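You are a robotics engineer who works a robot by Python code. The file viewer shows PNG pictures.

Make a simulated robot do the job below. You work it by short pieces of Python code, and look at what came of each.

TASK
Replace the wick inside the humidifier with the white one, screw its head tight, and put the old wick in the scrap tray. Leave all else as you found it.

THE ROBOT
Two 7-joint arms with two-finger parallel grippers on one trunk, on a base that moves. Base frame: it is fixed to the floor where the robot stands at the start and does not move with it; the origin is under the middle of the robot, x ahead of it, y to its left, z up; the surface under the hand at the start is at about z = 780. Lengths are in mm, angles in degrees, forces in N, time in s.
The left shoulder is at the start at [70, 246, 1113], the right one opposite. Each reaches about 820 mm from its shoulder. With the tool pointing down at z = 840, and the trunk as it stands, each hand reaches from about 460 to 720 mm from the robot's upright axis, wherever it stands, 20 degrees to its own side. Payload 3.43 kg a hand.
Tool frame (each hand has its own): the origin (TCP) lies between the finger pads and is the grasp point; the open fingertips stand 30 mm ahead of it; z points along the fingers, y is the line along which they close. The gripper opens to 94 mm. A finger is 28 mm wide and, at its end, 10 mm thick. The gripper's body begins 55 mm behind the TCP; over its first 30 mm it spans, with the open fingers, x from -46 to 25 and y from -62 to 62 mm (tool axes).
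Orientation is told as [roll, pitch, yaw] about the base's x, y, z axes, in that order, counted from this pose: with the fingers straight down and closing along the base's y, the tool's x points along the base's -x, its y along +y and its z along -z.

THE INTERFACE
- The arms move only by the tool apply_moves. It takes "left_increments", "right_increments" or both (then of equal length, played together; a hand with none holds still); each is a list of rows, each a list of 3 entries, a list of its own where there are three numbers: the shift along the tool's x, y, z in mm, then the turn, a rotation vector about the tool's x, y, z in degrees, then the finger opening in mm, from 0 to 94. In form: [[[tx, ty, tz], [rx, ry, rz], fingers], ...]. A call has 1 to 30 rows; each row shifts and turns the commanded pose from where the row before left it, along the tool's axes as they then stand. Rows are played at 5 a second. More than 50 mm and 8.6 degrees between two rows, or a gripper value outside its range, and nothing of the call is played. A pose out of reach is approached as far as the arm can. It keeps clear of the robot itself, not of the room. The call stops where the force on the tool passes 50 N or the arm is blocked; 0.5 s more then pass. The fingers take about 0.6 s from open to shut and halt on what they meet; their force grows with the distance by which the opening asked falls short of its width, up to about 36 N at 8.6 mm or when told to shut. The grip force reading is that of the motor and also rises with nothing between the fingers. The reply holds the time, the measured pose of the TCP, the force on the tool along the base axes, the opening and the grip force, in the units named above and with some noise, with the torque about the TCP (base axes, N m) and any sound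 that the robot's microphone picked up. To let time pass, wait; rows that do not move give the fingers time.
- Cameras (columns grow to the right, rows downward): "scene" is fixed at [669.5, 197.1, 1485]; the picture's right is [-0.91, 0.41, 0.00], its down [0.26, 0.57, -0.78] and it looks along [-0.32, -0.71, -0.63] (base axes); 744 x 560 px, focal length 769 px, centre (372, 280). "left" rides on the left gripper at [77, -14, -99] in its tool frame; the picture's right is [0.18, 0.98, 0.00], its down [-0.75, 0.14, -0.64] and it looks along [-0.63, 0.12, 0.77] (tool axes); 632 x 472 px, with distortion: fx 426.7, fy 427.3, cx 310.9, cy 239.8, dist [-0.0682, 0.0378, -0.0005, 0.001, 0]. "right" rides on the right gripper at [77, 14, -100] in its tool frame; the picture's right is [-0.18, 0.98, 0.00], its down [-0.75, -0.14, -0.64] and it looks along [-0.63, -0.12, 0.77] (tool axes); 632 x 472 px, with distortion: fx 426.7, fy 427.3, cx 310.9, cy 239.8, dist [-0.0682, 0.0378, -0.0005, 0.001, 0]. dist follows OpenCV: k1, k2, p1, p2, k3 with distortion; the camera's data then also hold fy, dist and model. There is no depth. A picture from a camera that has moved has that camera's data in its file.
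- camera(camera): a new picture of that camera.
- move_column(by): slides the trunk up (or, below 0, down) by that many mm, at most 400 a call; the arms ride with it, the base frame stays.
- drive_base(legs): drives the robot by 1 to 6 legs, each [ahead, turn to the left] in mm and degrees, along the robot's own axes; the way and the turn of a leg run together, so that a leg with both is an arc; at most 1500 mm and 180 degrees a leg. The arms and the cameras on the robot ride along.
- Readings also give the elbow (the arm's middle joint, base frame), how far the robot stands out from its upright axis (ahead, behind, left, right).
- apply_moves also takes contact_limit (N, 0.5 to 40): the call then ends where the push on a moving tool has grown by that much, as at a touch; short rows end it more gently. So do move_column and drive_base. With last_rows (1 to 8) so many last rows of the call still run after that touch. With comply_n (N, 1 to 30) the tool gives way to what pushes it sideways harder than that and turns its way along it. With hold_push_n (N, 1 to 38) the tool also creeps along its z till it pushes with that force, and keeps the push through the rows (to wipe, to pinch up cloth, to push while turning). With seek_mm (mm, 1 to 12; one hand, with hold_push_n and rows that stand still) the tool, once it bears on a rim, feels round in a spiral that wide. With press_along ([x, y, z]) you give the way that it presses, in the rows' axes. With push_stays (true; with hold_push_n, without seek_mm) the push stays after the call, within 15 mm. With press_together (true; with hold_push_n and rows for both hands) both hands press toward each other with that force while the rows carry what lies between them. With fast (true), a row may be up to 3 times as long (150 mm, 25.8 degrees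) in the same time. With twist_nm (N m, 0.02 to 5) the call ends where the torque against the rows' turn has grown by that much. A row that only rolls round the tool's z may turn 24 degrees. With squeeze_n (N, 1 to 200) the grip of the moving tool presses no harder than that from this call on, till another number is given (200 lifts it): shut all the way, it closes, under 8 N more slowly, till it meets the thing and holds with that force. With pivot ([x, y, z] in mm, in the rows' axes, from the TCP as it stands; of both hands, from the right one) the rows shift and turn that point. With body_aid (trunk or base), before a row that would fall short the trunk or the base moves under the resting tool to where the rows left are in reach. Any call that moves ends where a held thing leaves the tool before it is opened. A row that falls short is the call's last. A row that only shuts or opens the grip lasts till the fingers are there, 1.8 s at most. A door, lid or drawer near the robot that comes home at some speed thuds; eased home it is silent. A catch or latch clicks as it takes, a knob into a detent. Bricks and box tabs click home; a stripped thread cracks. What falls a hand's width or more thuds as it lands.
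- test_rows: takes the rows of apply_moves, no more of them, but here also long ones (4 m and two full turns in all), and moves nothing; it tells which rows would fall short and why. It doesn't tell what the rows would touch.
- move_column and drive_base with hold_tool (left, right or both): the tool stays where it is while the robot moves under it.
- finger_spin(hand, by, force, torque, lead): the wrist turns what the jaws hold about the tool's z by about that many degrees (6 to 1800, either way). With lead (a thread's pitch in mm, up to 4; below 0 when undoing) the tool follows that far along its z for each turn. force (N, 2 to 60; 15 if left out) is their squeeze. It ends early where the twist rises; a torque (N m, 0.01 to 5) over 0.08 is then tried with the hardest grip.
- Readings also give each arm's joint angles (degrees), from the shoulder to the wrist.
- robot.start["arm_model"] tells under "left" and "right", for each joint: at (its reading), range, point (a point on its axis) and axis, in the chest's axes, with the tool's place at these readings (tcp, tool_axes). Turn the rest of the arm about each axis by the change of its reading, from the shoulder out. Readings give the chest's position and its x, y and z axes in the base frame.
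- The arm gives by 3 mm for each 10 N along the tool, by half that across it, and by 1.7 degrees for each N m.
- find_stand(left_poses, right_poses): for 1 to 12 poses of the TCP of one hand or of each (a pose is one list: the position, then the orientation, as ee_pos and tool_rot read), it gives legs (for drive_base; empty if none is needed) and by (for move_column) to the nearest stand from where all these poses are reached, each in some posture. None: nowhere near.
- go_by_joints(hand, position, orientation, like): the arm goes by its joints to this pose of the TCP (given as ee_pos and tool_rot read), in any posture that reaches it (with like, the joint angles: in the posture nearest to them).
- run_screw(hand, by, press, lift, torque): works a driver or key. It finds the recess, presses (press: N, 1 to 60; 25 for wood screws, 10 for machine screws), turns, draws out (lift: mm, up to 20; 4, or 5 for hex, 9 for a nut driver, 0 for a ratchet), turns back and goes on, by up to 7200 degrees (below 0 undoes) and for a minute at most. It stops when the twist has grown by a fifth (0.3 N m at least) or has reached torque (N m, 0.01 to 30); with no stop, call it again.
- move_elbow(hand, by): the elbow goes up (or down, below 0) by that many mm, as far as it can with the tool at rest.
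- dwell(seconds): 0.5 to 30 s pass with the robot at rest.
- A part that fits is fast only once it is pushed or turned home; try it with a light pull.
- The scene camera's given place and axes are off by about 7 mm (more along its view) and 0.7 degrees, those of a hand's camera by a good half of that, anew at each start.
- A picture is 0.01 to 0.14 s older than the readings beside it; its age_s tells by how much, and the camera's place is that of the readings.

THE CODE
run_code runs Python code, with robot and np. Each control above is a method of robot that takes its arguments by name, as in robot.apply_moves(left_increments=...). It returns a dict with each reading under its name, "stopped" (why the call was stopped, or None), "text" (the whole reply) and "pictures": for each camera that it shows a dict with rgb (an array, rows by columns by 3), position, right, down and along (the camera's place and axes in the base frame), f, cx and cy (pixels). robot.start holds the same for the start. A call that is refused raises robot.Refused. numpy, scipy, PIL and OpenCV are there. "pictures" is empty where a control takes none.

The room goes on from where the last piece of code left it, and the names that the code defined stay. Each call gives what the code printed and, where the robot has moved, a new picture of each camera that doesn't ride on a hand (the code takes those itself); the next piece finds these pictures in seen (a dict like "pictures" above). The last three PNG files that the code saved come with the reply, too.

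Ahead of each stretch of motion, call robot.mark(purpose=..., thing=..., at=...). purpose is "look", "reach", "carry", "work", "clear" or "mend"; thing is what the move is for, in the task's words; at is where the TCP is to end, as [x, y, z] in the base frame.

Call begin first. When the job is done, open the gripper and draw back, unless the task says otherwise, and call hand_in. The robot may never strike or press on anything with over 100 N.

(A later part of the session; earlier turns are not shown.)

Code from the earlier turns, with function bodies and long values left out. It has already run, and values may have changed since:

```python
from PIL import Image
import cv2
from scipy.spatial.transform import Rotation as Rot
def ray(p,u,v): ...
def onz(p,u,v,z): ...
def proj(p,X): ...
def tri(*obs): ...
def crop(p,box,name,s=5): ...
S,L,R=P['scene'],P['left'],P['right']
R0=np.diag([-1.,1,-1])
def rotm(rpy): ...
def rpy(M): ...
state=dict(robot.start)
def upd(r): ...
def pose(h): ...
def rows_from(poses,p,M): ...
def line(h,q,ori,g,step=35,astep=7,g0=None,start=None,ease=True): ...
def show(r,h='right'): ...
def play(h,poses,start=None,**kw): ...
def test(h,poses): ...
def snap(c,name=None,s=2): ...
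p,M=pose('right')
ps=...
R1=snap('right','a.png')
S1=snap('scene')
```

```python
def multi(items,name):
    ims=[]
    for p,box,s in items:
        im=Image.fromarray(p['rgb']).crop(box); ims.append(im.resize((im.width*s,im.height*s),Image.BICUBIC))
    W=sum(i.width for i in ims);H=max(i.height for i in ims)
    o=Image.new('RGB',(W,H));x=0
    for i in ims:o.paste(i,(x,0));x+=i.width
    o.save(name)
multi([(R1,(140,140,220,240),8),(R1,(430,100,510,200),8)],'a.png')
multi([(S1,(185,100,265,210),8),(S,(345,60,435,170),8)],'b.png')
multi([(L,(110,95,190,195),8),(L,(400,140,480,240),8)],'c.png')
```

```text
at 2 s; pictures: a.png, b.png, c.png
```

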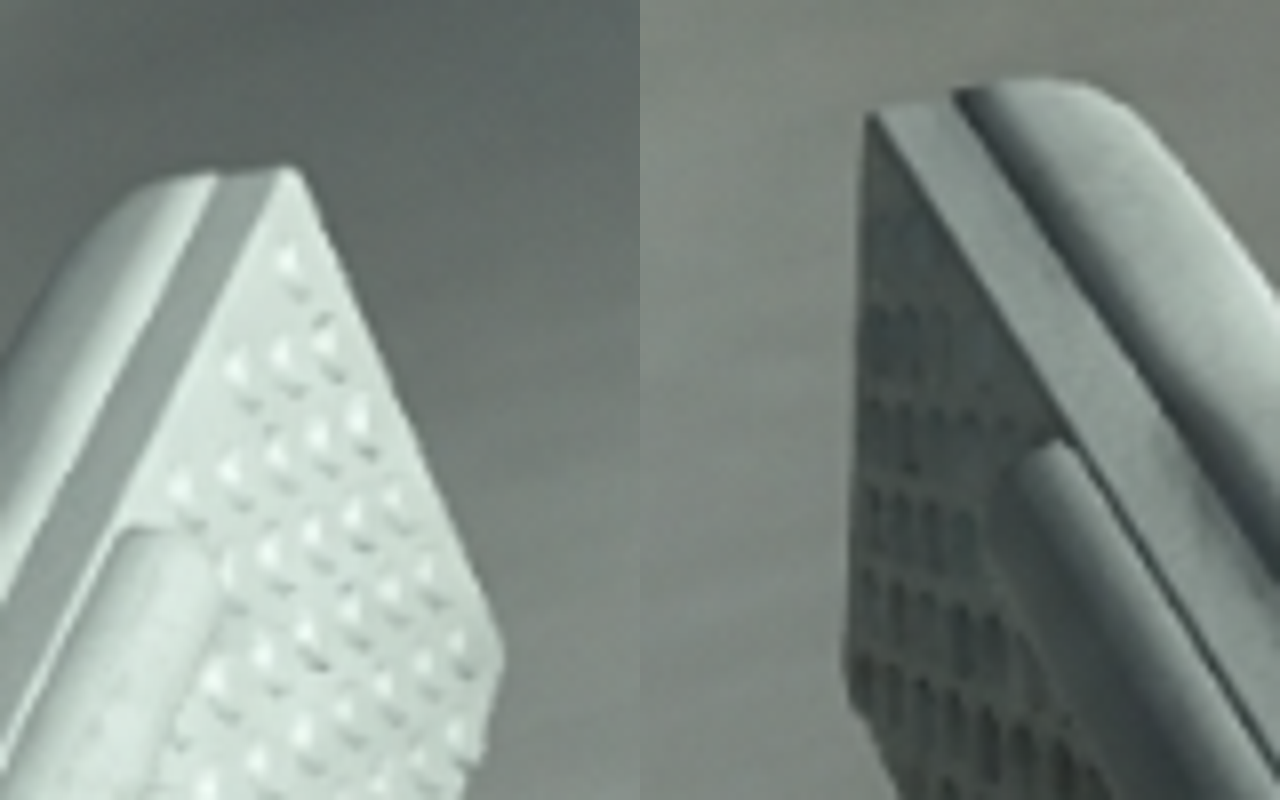

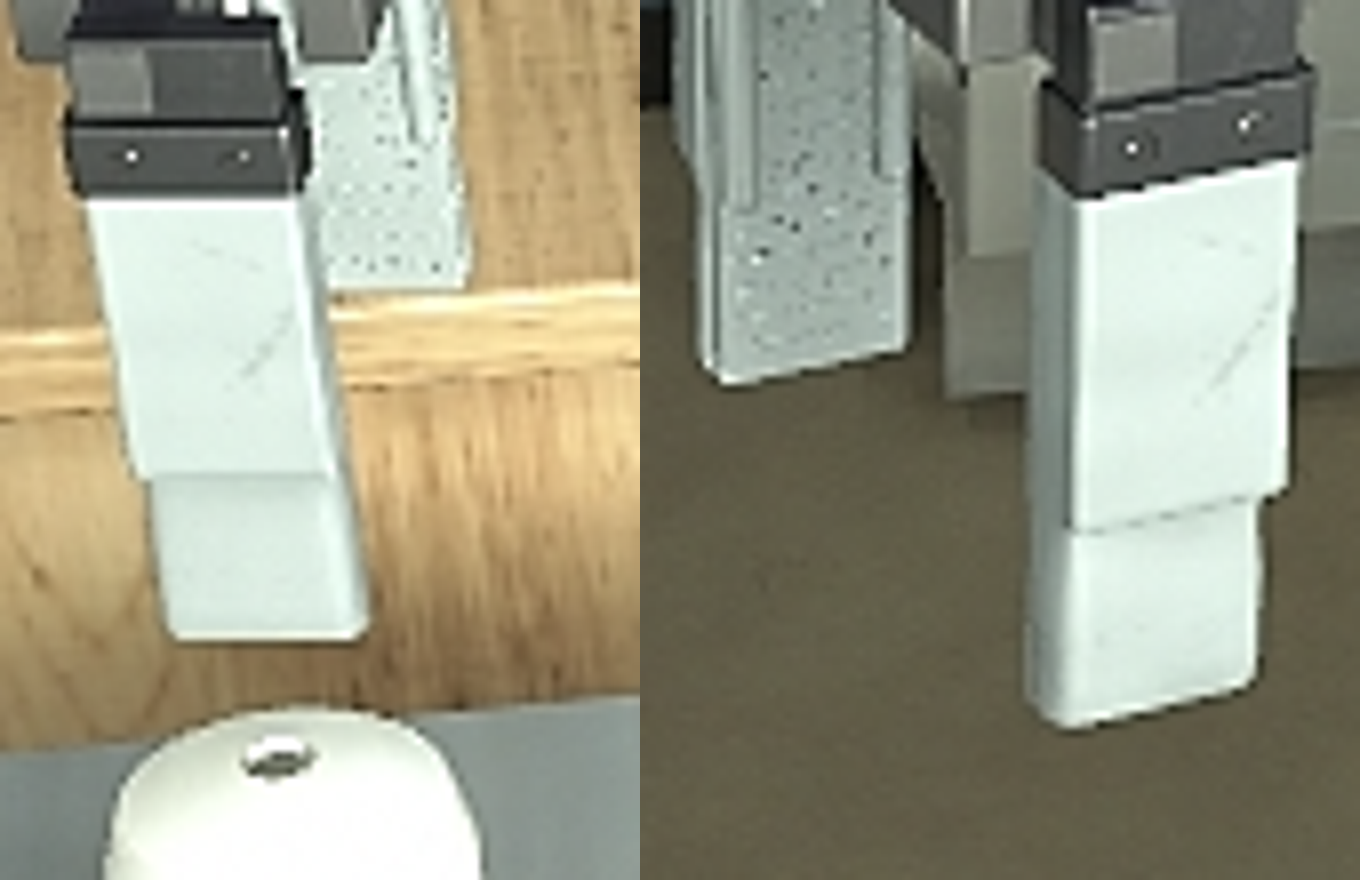

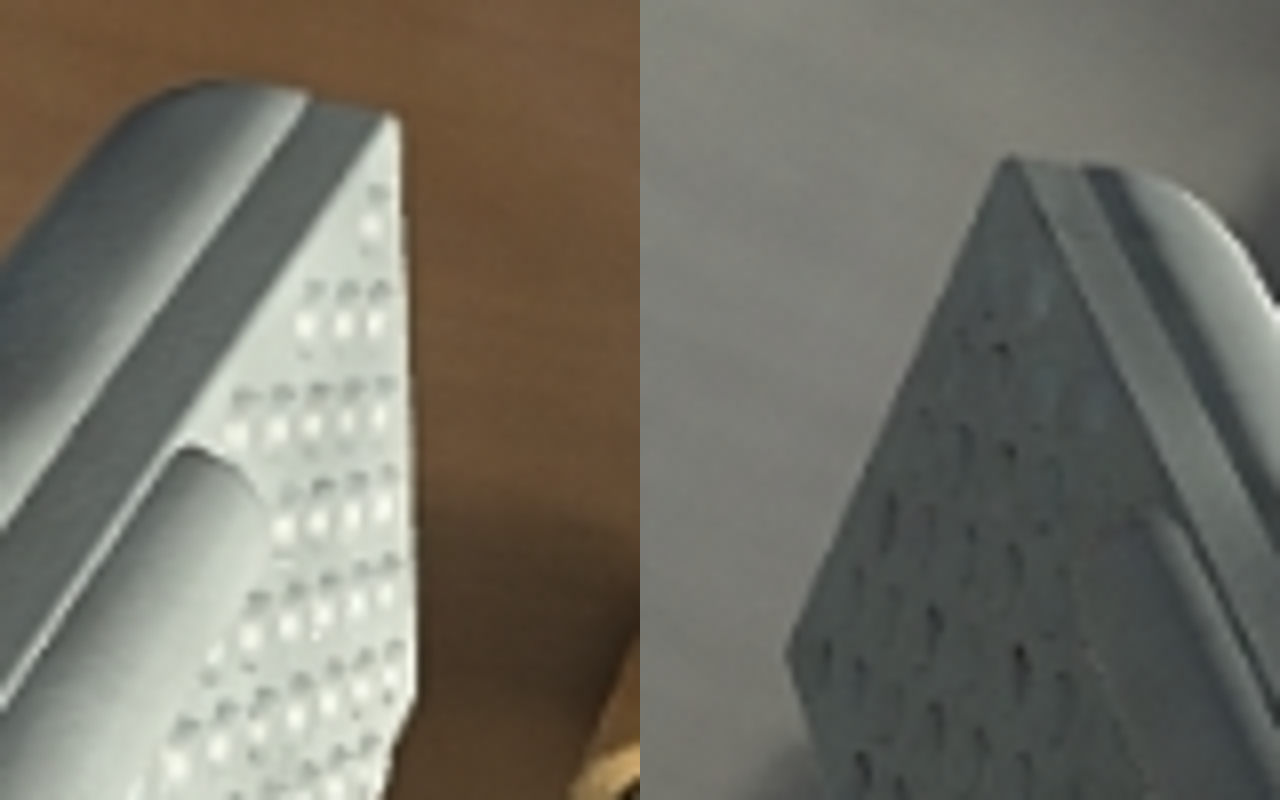

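```python
from scipy.optimize import least_squares
S['cam']='scene';S1['cam']='scene';L['cam']='left';R['cam']='right';R1['cam']='right'
_snap=snap
def snap(c,name=None,s=2):
    p=_snap(c,name,s);p['cam']=c;return p
CAL={'scene':np.zeros(6),'left':np.zeros(6),'right':np.zeros(6)}
def cor(p,cal=None):
    c=(cal or CAL)[p['cam']]
    A=np.stack([p['right'],p['down'],p['along']],1)
    B=A@Rot.from_rotvec(c[3:],degrees=True).as_matrix()
    q=dict(p);q['position']=p['position']+A@c[:3];q['right'],q['down'],q['along']=B.T
    return q
# known tool points: (pic, toolpose, (sx,y,z), u,v, sigma)
KN=[(R1,R1['tool'],(1,-47,30),140+295/8,140+165/8,.7),(R1,R1['tool'],(-1,-47,30),140+507/8,140+650/8,.7),
    (R1,R1['tool'],(1,47,30),430+226/8,100+112/8,.7),(R1,R1['tool'],(-1,47,30),430+202/8,100+690/8,.7),
    (L,L['tool'],(1,-47,30),110+398/8,95+115/8,.7),(L,L['tool'],(-1,-47,30),110+419/8,95+695/8,.7),
    (L,L['tool'],(1,47,30),400+366/8,140+155/8,.7),(L,L['tool'],(-1,47,30),400+145/8,140+652/8,.7),
    (S1,R1['tool'],(1,-47,30),185+472/8,100+286/8,.7),(S1,R1['tool'],(0,57,30),185+266/8,100+642/8,.7),
    (S,R['tool'],(1,-47,30),345+268/8,60+348/8,.7),(S,R['tool'],(-1,-47,30),345+82/8,60+386/8,.7),(S,R['tool'],(0,57,30),345+522/8,60+709/8,.7)]
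PT={'hole':[(R1,317.8,136.7),(S1,185+277/8,100+755/8)],
    'gtop':[(S,170+590/6,170+541/6),(R,130+395/5,110+258/5)],
    'gbot':[(S,170+606/6,170+725/6),(R,130+433/5,110+131/5)],
    'bn':[(S,364,386.5),(R,404.5,51.5)],'bf':[(S,200.5,433),(R,403,215)],
    'h1':[(L,51.5,169),(S,240+341/8,490+209/8)]}
def BA():
    names=list(PT)
    x0=np.concatenate([np.zeros(18),[13.5]]+[tri(*PT[n])[0] for n in names])
    def f(x):
        cal={'scene':x[:6],'left':x[6:12],'right':x[12:18]};w=x[18];res=[]
        res+=list(x[:6]/[4,4,7,.45,.45,.45])+list(x[6:12]/[2.5,2.5,3.5,.25,.25,.25])+list(x[12:18]/[2.5,2.5,3.5,.25,.25,.25])+[(w-13.5)/.5]
        for p,(t,M),(sx,y,z),u,v,sg in KN:
            res+=list((proj(cor(p,cal),t+M@[sx*w,y,z])[0]-[u,v])/sg)
        for i,n in enumerate(names):
            X=x[19+3*i:22+3*i]
            for p,u,v in PT[n]: res+=list((proj(cor(p,cal),X)[0]-[u,v])/.8)
        return np.array(res)
    s=least_squares(f,x0);x=s.x
    CAL.update({'scene':x[:6],'left':x[6:12],'right':x[12:18]})
    C=np.sqrt(np.diag(np.linalg.inv(s.jac.T@s.jac)))
    for k,v in CAL.items(): print(k,np.round(v,2).tolist())
    print('w',x[18],'cost',s.cost,'maxres',np.abs(s.fun).max(),np.abs(s.fun).argmax())
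    out={}
    for i,n in enumerate(names): out[n]=x[19+3*i:22+3*i];print(n,out[n],C[19+3*i:22+3*i])
    return out
X=BA()
def circ(c,r,n=90,M=None):
    a=np.linspace(0,2*np.pi,n);d=np.stack([np.cos(a),np.sin(a),0*a],1)*r
    return np.array(c,float)+(d if M is None else d@M.T)
def overlay(p,curves,name,box=None,s=2):
    im=Image.fromarray(p['rgb']);box=box or (0,0,im.width,im.height);im=im.crop(box)
    im=np.array(im.resize((im.width*s,im.height*s),Image.BICUBIC))
    for c in curves:
        uv=(proj(cor(p),c)-box[:2])*s
        for u,v in uv: cv2.circle(im,(int(u),int(v)),1,(255,0,0),-1)
    Image.fromarray(im).save(name)
h=X['hole']
cs=[circ([h[0],h[1],z],r) for z,r in [(h[2],5),(h[2]-8,26),(900,29),(895,43),(782,48),(850,54)]]
overlay(R1,cs,'a.png',(200,0,440,200),5);overlay(S1,cs,'b.png',(170,170,300,335),6);overlay(R,cs,'c.png',(130,110,270,300),5)
```

```text
scene [-0.85, 3.38, 9.53, -0.59, -0.04, 0.03]
left [2.09, 0.84, 4.11, -0.06, 0.17, -0.11]
right [-1.92, -0.94, 2.67, -0.32, -0.15, -0.39]
w 13.541692257199973 cost 11.33770997272064 maxres 1.553558353401108 17
hole [ 503.9 -630.8  945.7] [0.6 0.6 1.4]
gtop [ 460.2 -594.7  852.1] [1.  1.6 1.9]
gbot [ 460.5 -597.3  797.3] [1.1 1.8 2.2]
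bn [ 412.4 -394.4  784.6] [1.1 1.2 2. ]
bf [ 610.9 -405.4  785.3] [1.4 1.5 2.1]
h1 [ 566.3 -246.6  811.9] [1.4 1.7 2.7]
at 2 s; pictures: a.png, b.png, c.png
```

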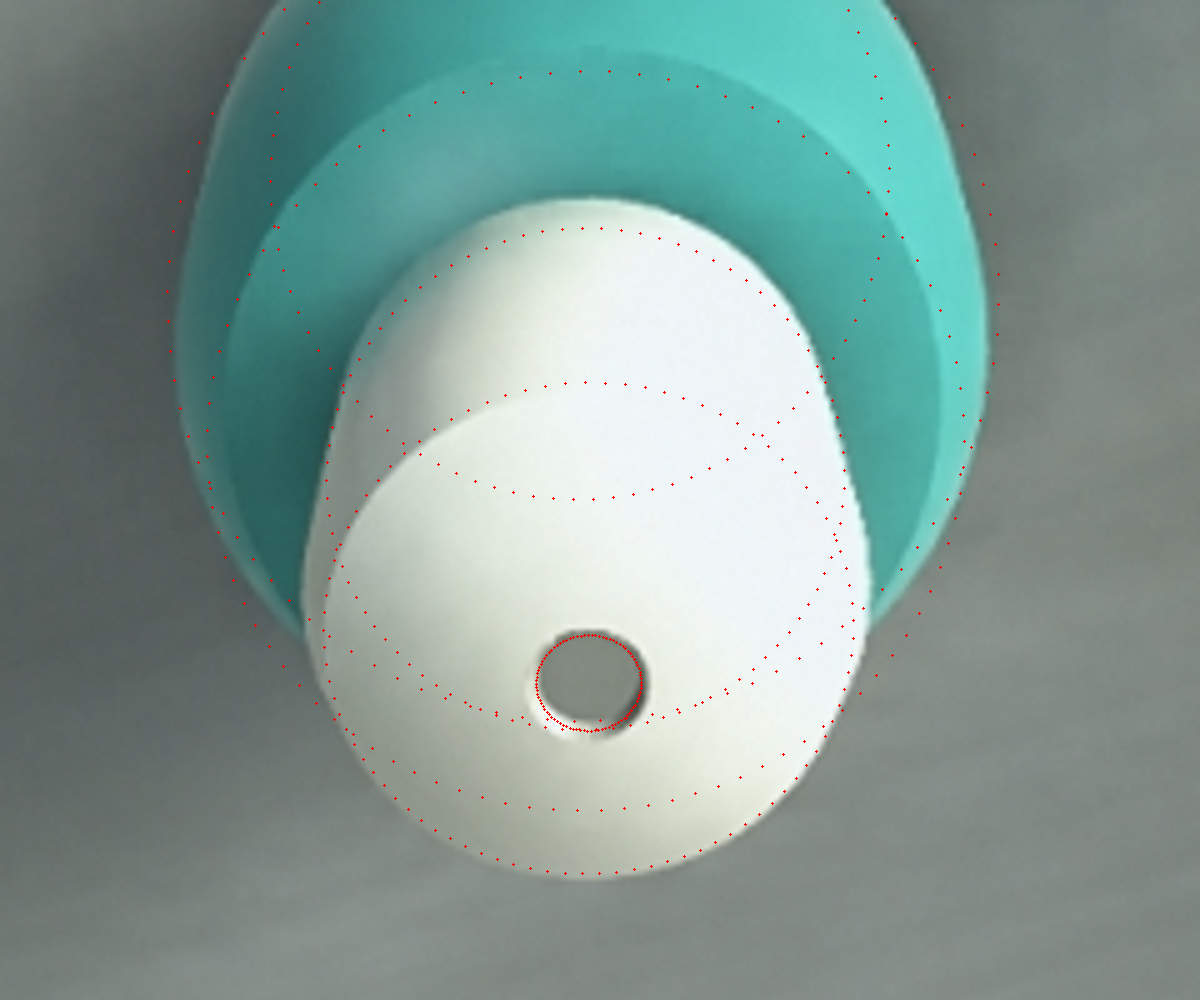

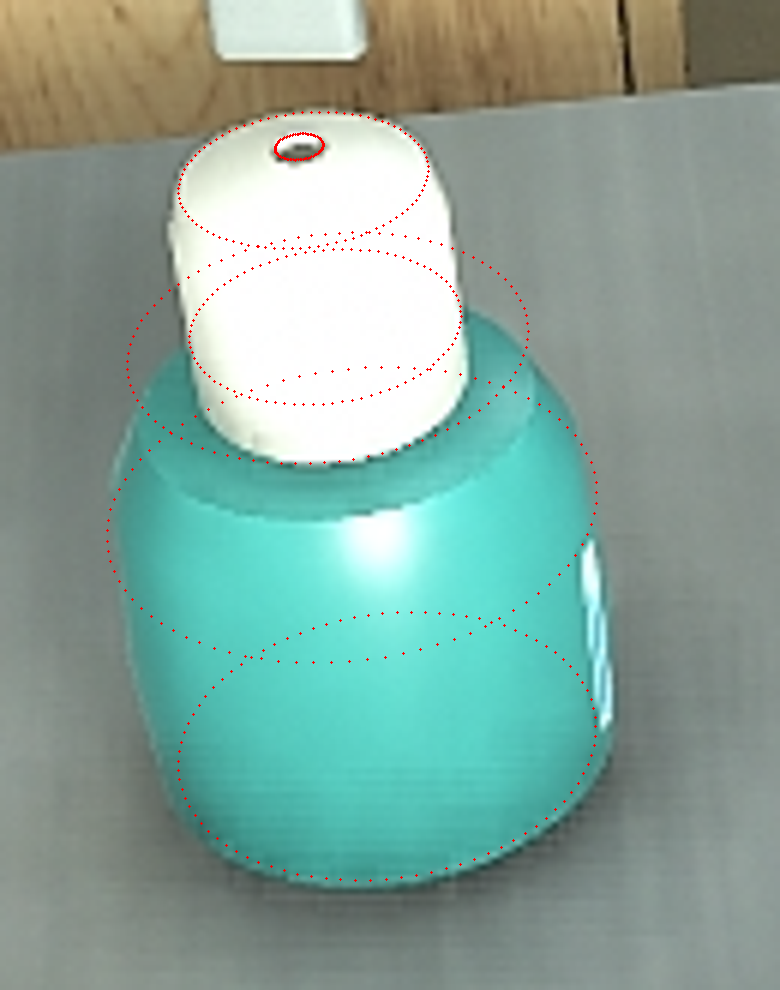

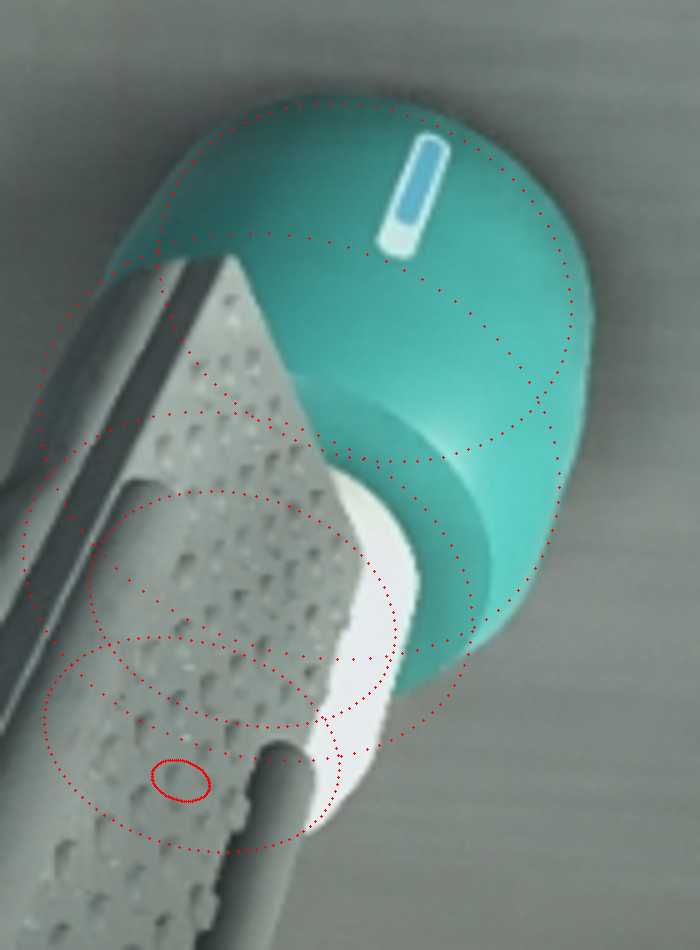

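```python
robot.mark(purpose='reach',thing="humidifier's head",at=[504,-631,921])
ps=line('right',[504,-631,921],[0,0,-25],94,step=25)
# centre early
p0,_=pose('right')
ps=[(np.array([*(p0[:2]+(np.array([503.3,-631])-p0[:2])*min(1,(i+1)/3)),q[2]]),N,g) for i,(q,N,g) in enumerate(ps)]
r=play('right',ps)
R2=snap('right'); S2=snap('scene')
cs=[circ([h[0],h[1],z],r) for z,r in [(h[2],5.7),(h[2]-8,26),(882,29),(877,43)]]
overlay(R2,cs,'a.png',None,2);overlay(S2,cs,'b.png',(170,150,300,335),6)
```

```text
t 4.3 stopped: None
right_ee_pos: [504.4, -631.3, 921.1]
right_tool_rot: [-0.3, 0.1, -24.5]
right_force: [0.5, -0.2, 0.6]
right_torque: [-0.02, 0.05, 0.02]
right_grip_width: 93.9
right_gripper_force: 0.0
right_joint angles: [119.1, 24.3, -42.3, 55.4, 50.7, -79.2, -6.2]
right_elbow: [304.5, -385.2, 1215.6]
right joints allow a turn about the tool's z of: [180.0, -200.0]
at 4 s; pictures: scene, a.png, b.png
```

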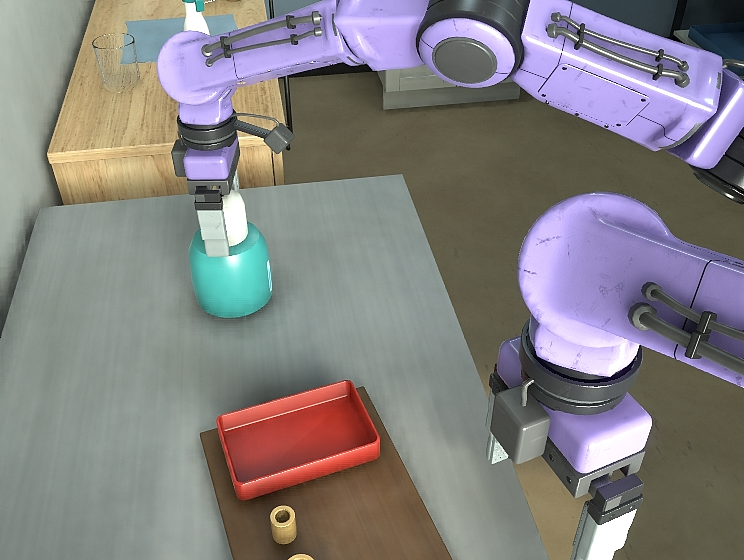

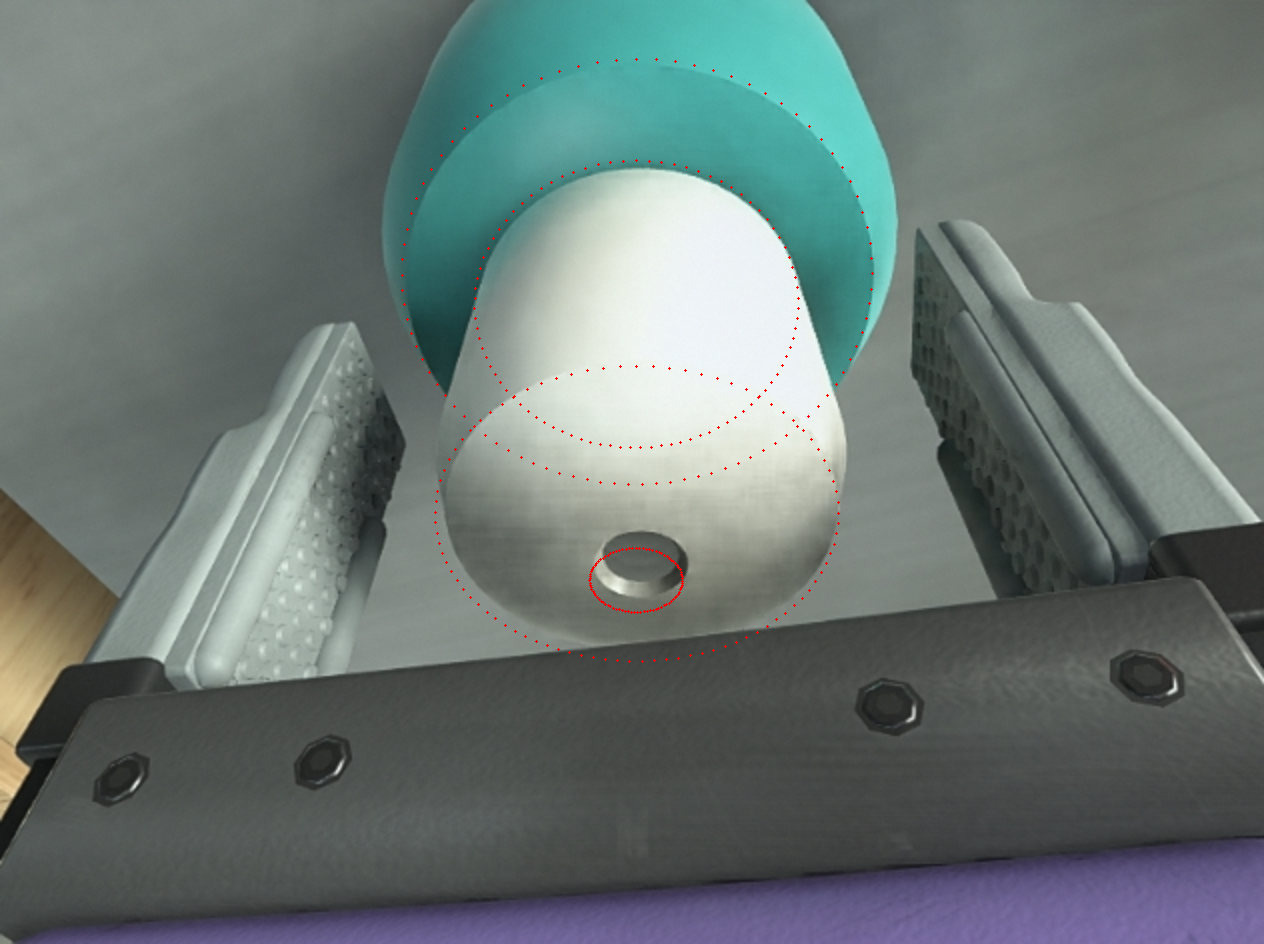

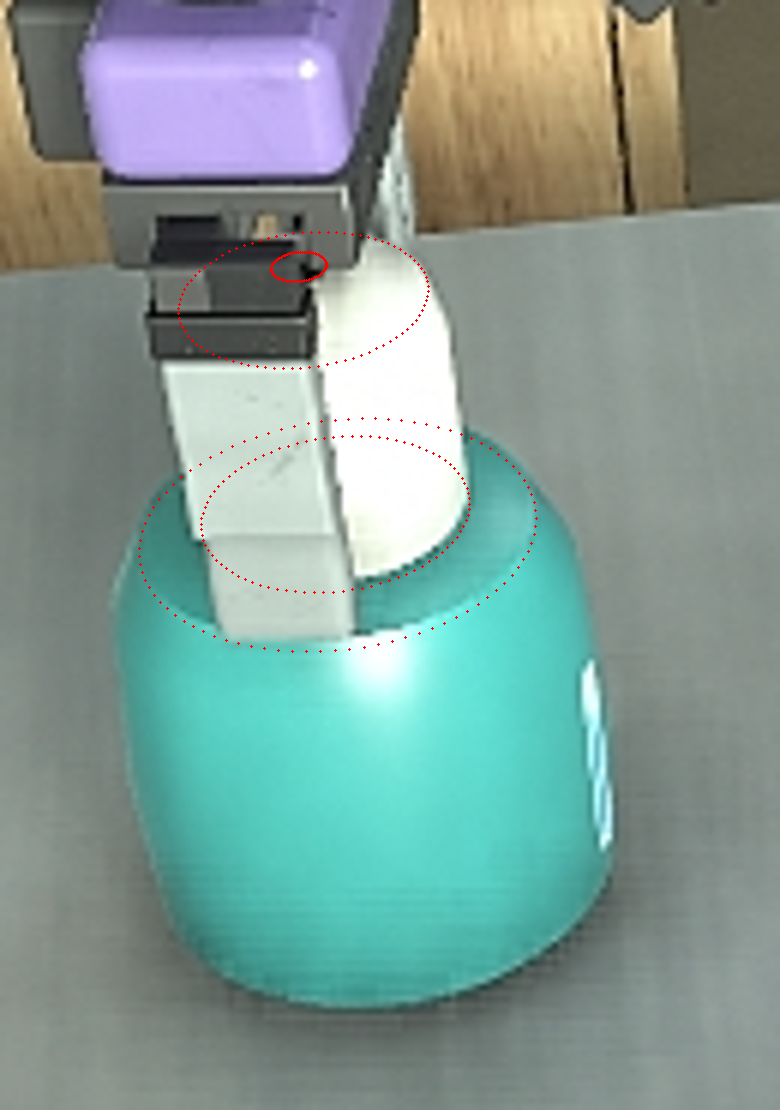

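```python
PT['hole'].append((R2,641.5/2,564/2))
KN.append((S2,R2['tool'],(0,57,30),170+285/6,150+637/6,.7))
def c5(x0,y0,s,pts): return [(x0+a/s,y0+b/s) for a,b in pts]
RING={'hb':[884,28,[(R1,c5(200,0,5,[(590,197),(480,222),(700,226)])),(R2,c5(0,0,2,[(640,168),(560,187),(720,186)])),(S,c5(170,170,6,[(315,464),(240,446),(420,435)]))]],
      'sh':[879,43,[(R1,c5(200,0,5,[(590,47),(226,400),(941,400),(845,160),(330,155)])),(R2,c5(0,0,2,[(640,63),(405,280),(874,280)])),(S,c5(170,170,6,[(315,521),(138,425),(535,395)]))]]}
def ringres(p,c,r,u,v):
    X=onz(p,u,v,c[2]);d=X-c;Y=c+d/np.linalg.norm(d)*r
    T=np.cross([0,0,1],d);T/=np.linalg.norm(T)
    a,b=proj(p,[Y,Y+T*.2]);t=(b-a)/np.linalg.norm(b-a)
    return (a[0]-u)*t[1]-(a[1]-v)*t[0]
def BA():
    names=list(PT);rn=list(RING)
    pics=[]
    for p in [o[0] for n in names for o in PT[n]]+[o[0] for n in rn for o in RING[n][2]]:
        if p['cam']!='scene' and not any(p is q for q in pics): pics.append(p)
    x0=np.concatenate([np.zeros(18),[13.5]]+[tri(*[(cor(p),u,v) for p,u,v in PT[n]])[0] for n in names]+[RING[n][:2] for n in rn]+[np.zeros(6*len(pics))])
    o1=19+3*len(names);o2=o1+2*len(rn)
    def f(x):
        cal={'scene':x[:6],'left':x[6:12],'right':x[12:18]};w=x[18];res=[]
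        res+=list(x[:6]/[4,4,7,.45,.45,.45])+list(x[6:12]/[2.5,2.5,3.5,.25,.25,.25])+list(x[12:18]/[2.5,2.5,3.5,.25,.25,.25])+[(w-13.5)/.5]
        cc={}
        for i,p in enumerate(pics):
            e=x[o2+6*i:o2+6*i+6];res+=list(e/[.4,.4,.4,.12,.12,.12]);cc[id(p)]=cor(p,{p['cam']:cal[p['cam']]+e})
        g=lambda p: cc.get(id(p)) or cor(p,cal)
        for p,(t,M),(sx,y,z),u,v,sg in KN:
            res+=list((proj(cor(p,cal),t+M@[sx*w,y,z])[0]-[u,v])/sg)
        for i,n in enumerate(names):
            X=x[19+3*i:22+3*i]
            for p,u,v in PT[n]: res+=list((proj(g(p),X)[0]-[u,v])/.7)
        for i,n in enumerate(rn):
            z,r=x[o1+2*i:o1+2*i+2]
            for p,pts in RING[n][2]:
                q=g(p)
                res+=[ringres(q,np.array([x[19],x[20],z]),r,u,v)/.8 for u,v in pts]
        return np.array(res)
    s=least_squares(f,x0,diff_step=None,jac='3-point');x=s.x
    CAL.update({'scene':x[:6],'left':x[6:12],'right':x[12:18]})
    C=np.sqrt(np.diag(np.linalg.inv(s.jac.T@s.jac)))
    for k,v in CAL.items(): print(k,np.round(v,2).tolist())
    print('w',x[18],'cost',s.cost,'maxres',np.abs(s.fun).max(),np.abs(s.fun).argmax())
    out={}
    for i,n in enumerate(names): out[n]=x[19+3*i:22+3*i];print(n,out[n],C[19+3*i:22+3*i])
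    for i,n in enumerate(rn): print(n,x[o1+2*i:o1+2*i+2])
    return out
X=BA()
```

```text
scene [-0.65, 2.65, 9.32, -0.65, -0.03, -0.06]
left [2.02, 0.85, 4.11, -0.05, 0.2, -0.1]
right [-2.34, -0.44, 2.51, -0.15, -0.02, -0.36]
w 13.543289216712658 cost 15.906462607023128 maxres 1.6885996235067833 74
hole [ 504.1 -630.7  943.6] [0.5 0.5 0.6]
gtop [ 460.2 -594.5  851.7] [0.9 1.6 1.8]
gbot [ 460.4 -597.   796.9] [1.  1.8 2.1]
bn [ 412.1 -394.   784.6] [1.  1.2 1.8]
bf [ 610.7 -404.9  785.1] [1.2 1.5 2. ]
h1 [ 565.9 -245.9  812.1] [1.3 1.8 2.8]
hb [884.   28.5]
sh [878.7  42.7]
at 4 s; pictures: none, as the robot has not moved
```

```python
robot.mark(purpose='work',thing="humidifier's head",at=[504,-631,921])
Z=[0,0,0]
r=upd(robot.apply_moves(right_increments=[[Z,Z,0]]));show(r)
r=upd(robot.apply_moves(right_increments=[[Z,[0,0,-4],0]]*5,twist_nm=1.5));show(r)
R3=snap('right','a.png'); S3=snap('scene')
multi([(S2,(170,150,300,335),5),(S3,(170,150,300,335),5)],'b.png')
```

```text
t 5.3 stopped: None
right_ee_pos: [503.9, -631.1, 920.8]
right_tool_rot: [-0.2, 0.1, -24.5]
right_force: [-0.9, 0.3, 0.2]
right_mean force: [-0.56, 0.24, 0.38]
right_torque: [-0.02, -0.02, 0.24]
right_grip_width: 56.7
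right_gripper_force: 35.6
right_joint angles: [119.1, 24.3, -42.3, 55.5, 50.7, -79.1, -6.2]
right_elbow: [304.5, -385.2, 1215.6]
right joints allow a turn about the tool's z of: [180.0, -200.0]
t 6.8 stopped: None
right_ee_pos: [503.8, -632.3, 920.1]
right_tool_rot: [-0.2, 0.1, -4.8]
right_force: [0.2, 0.4, 1.0]
right_torque: [-0.01, 0.0, -0.08]
right_grip_width: 56.6
right_gripper_force: 35.1
right_joint angles: [119.7, 24.8, -41.3, 55.7, 49.0, -78.5, -25.7]
right_elbow: [302.9, -385.6, 1219.9]
right joints allow a turn about the tool's z of: [200.0, -180.0]
at 7 s; pictures: scene, a.png, b.png
```

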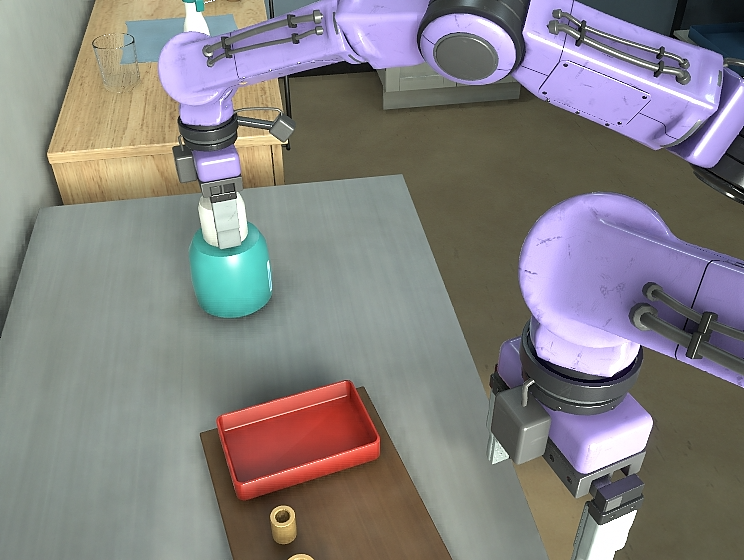

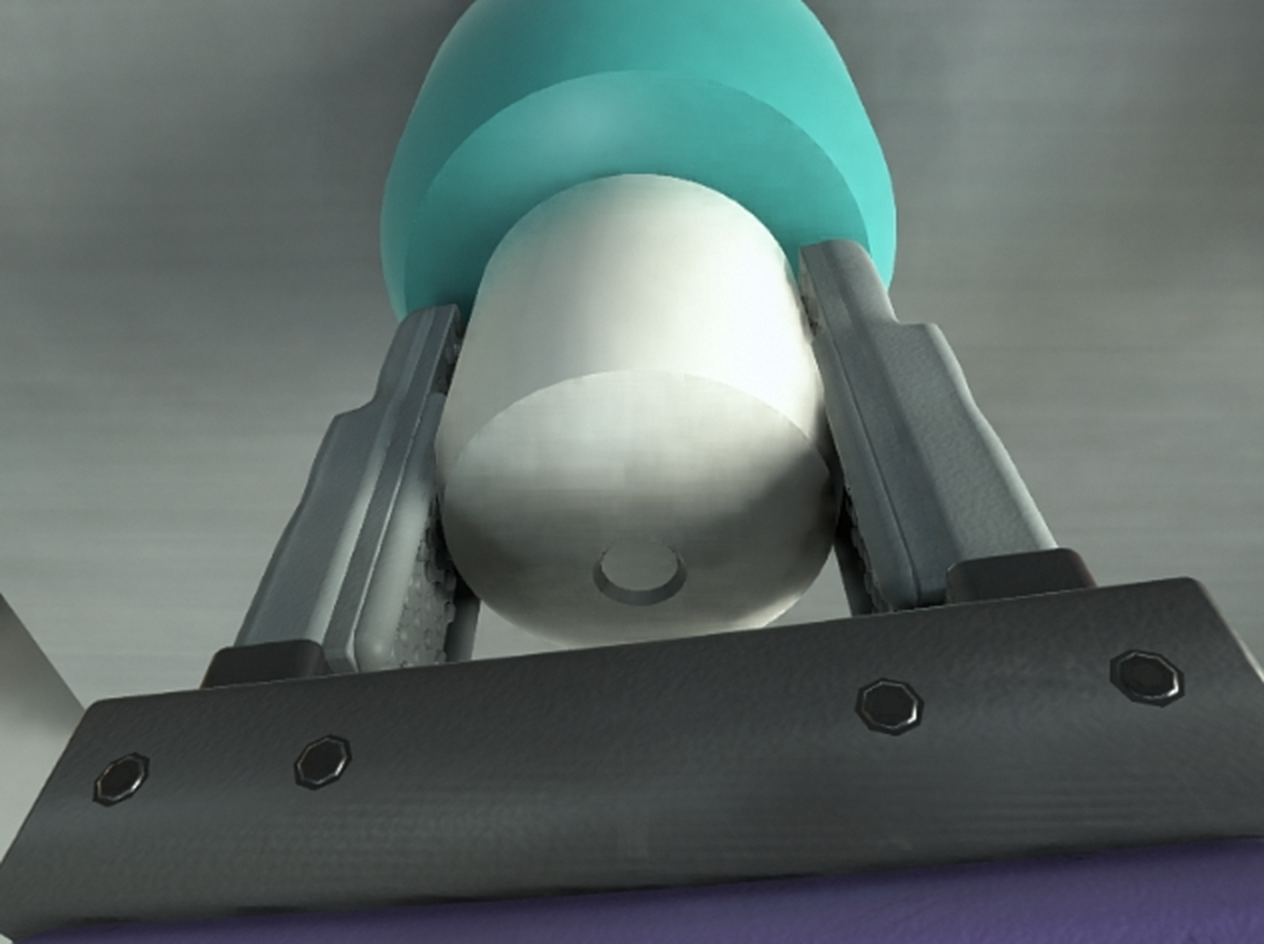

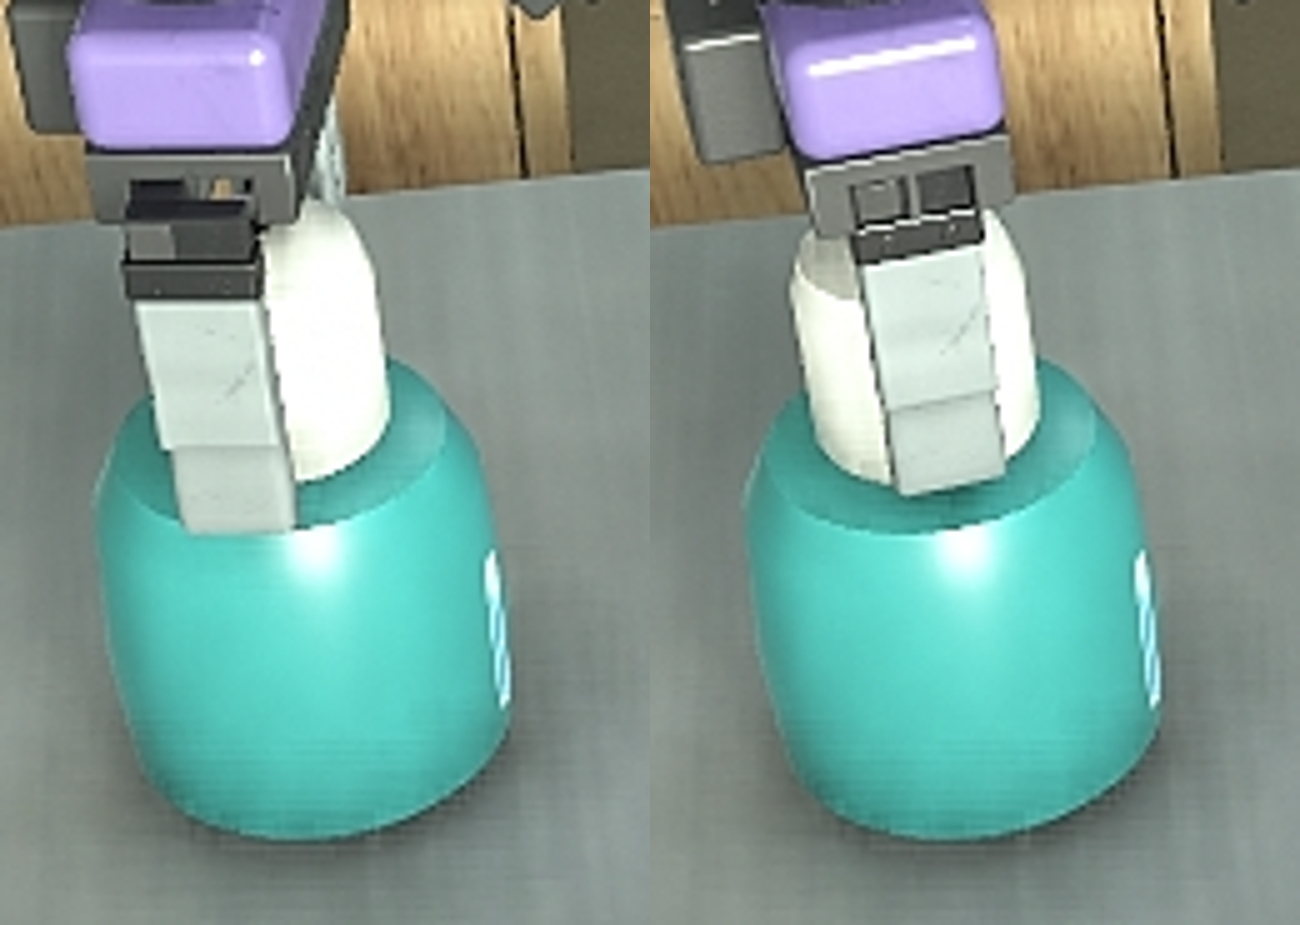

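```python
robot.mark(purpose='work',thing="humidifier's head",at=[504,-631,928])
r=upd(robot.finger_spin(hand='right',by=-900,force=20,lead=-3));show(r)
R4=snap('right','a.png'); S4=snap('scene')
multi([(S2,(170,150,300,335),5),(S4,(170,150,300,335),5)],'b.png')
```

```text
t 42.4 stopped: it has come off its thread and is still held
right_ee_pos: [503.2, -633.3, 933.5]
right_tool_rot: [0.0, 0.3, 154.9]
right_force: [0.6, 0.0, -0.5]
right_torque: [0.01, 0.06, 0.02]
right_grip_width: 56.8
right_gripper_force: 21.1
right_joint angles: [133.5, 51.9, 2.9, 55.9, -14.1, -82.6, -157.3]
right_elbow: [221.3, -472.6, 1216.2]
fingers rolled: -880.0
strokes: 6
stopped: it has come off its thread and is still held
at 42 s; pictures: scene, a.png, b.png
```

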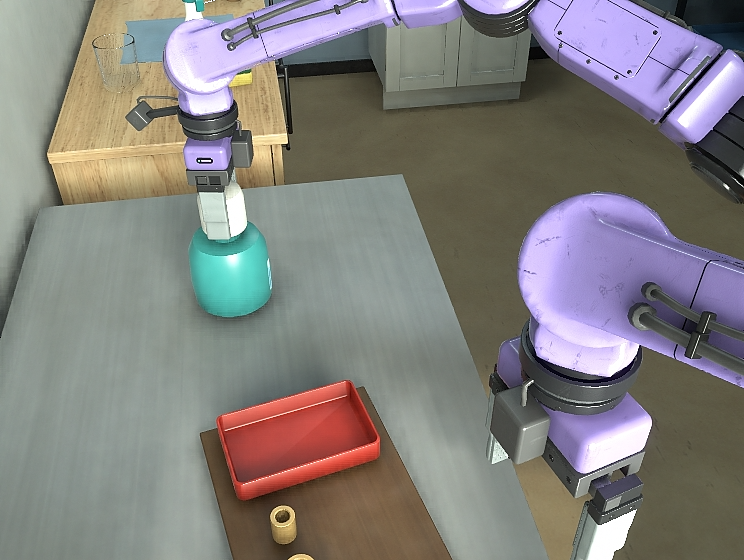

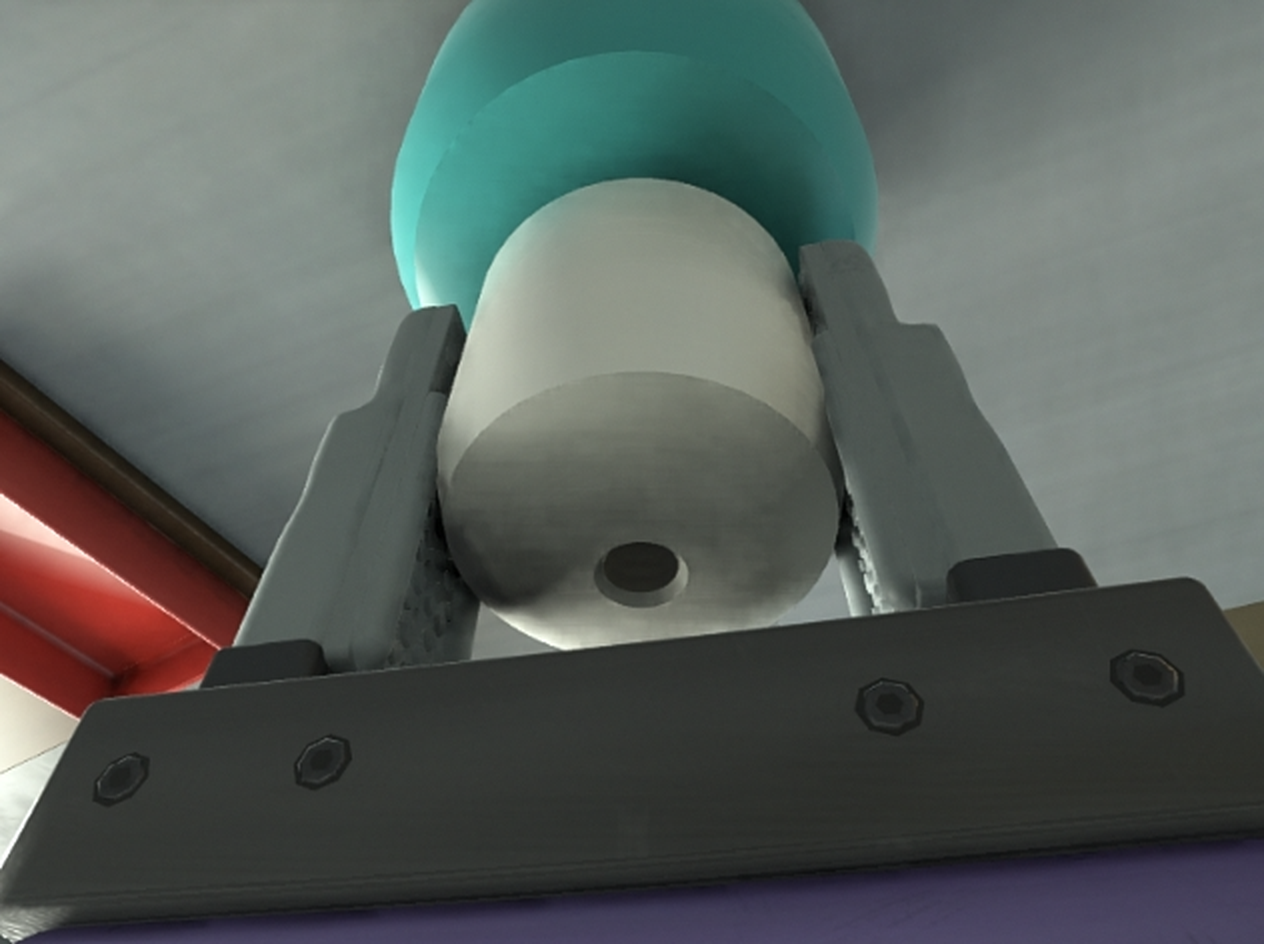

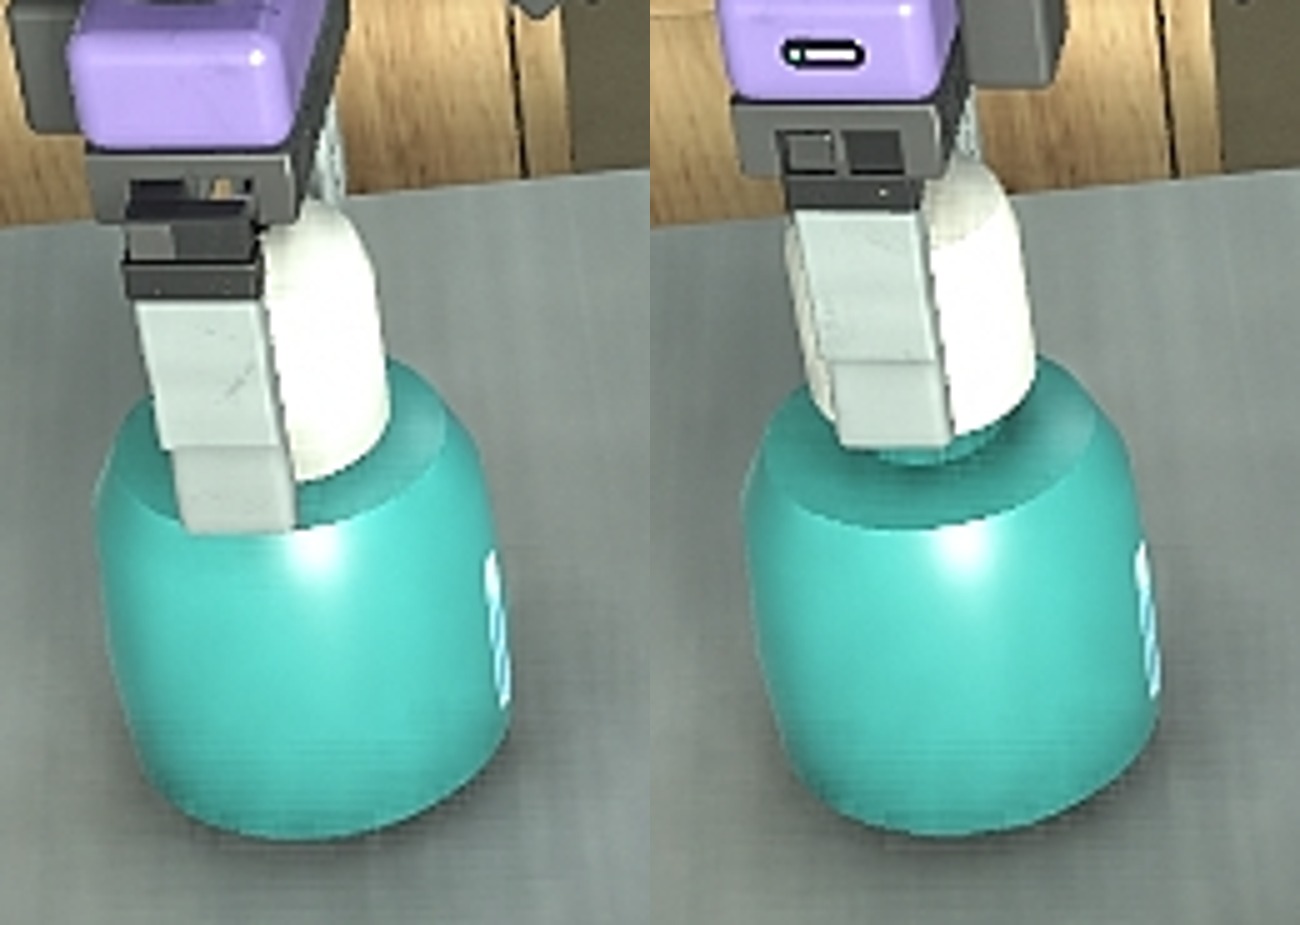

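```python
robot.mark(purpose='carry',thing="humidifier's head",at=[503,-633,1003])
r=play('right',line('right',[503.2,-633.3,1003],[0,0,154.9],0,step=15),contact_limit=6)
R5=snap('right','a.png'); S5=snap('scene')
crop(S5,(170,130,300,335),'b.png',5)
```

```text
t 45.7 stopped: None
right_ee_pos: [503.3, -632.1, 1003.1]
right_tool_rot: [-0.1, 0.3, 154.9]
right_force: [-0.4, 0.7, -0.3]
right_torque: [0.02, -0.04, -0.01]
right_grip_width: 56.2
right_gripper_force: 35.2
right_joint angles: [140.0, 49.7, 1.9, 53.4, -10.3, -93.0, -153.6]
right_elbow: [214.1, -468.8, 1237.5]
right joints allow a turn about the tool's z of: [350.0, -30.0]
at 46 s; pictures: scene, a.png, b.png
```

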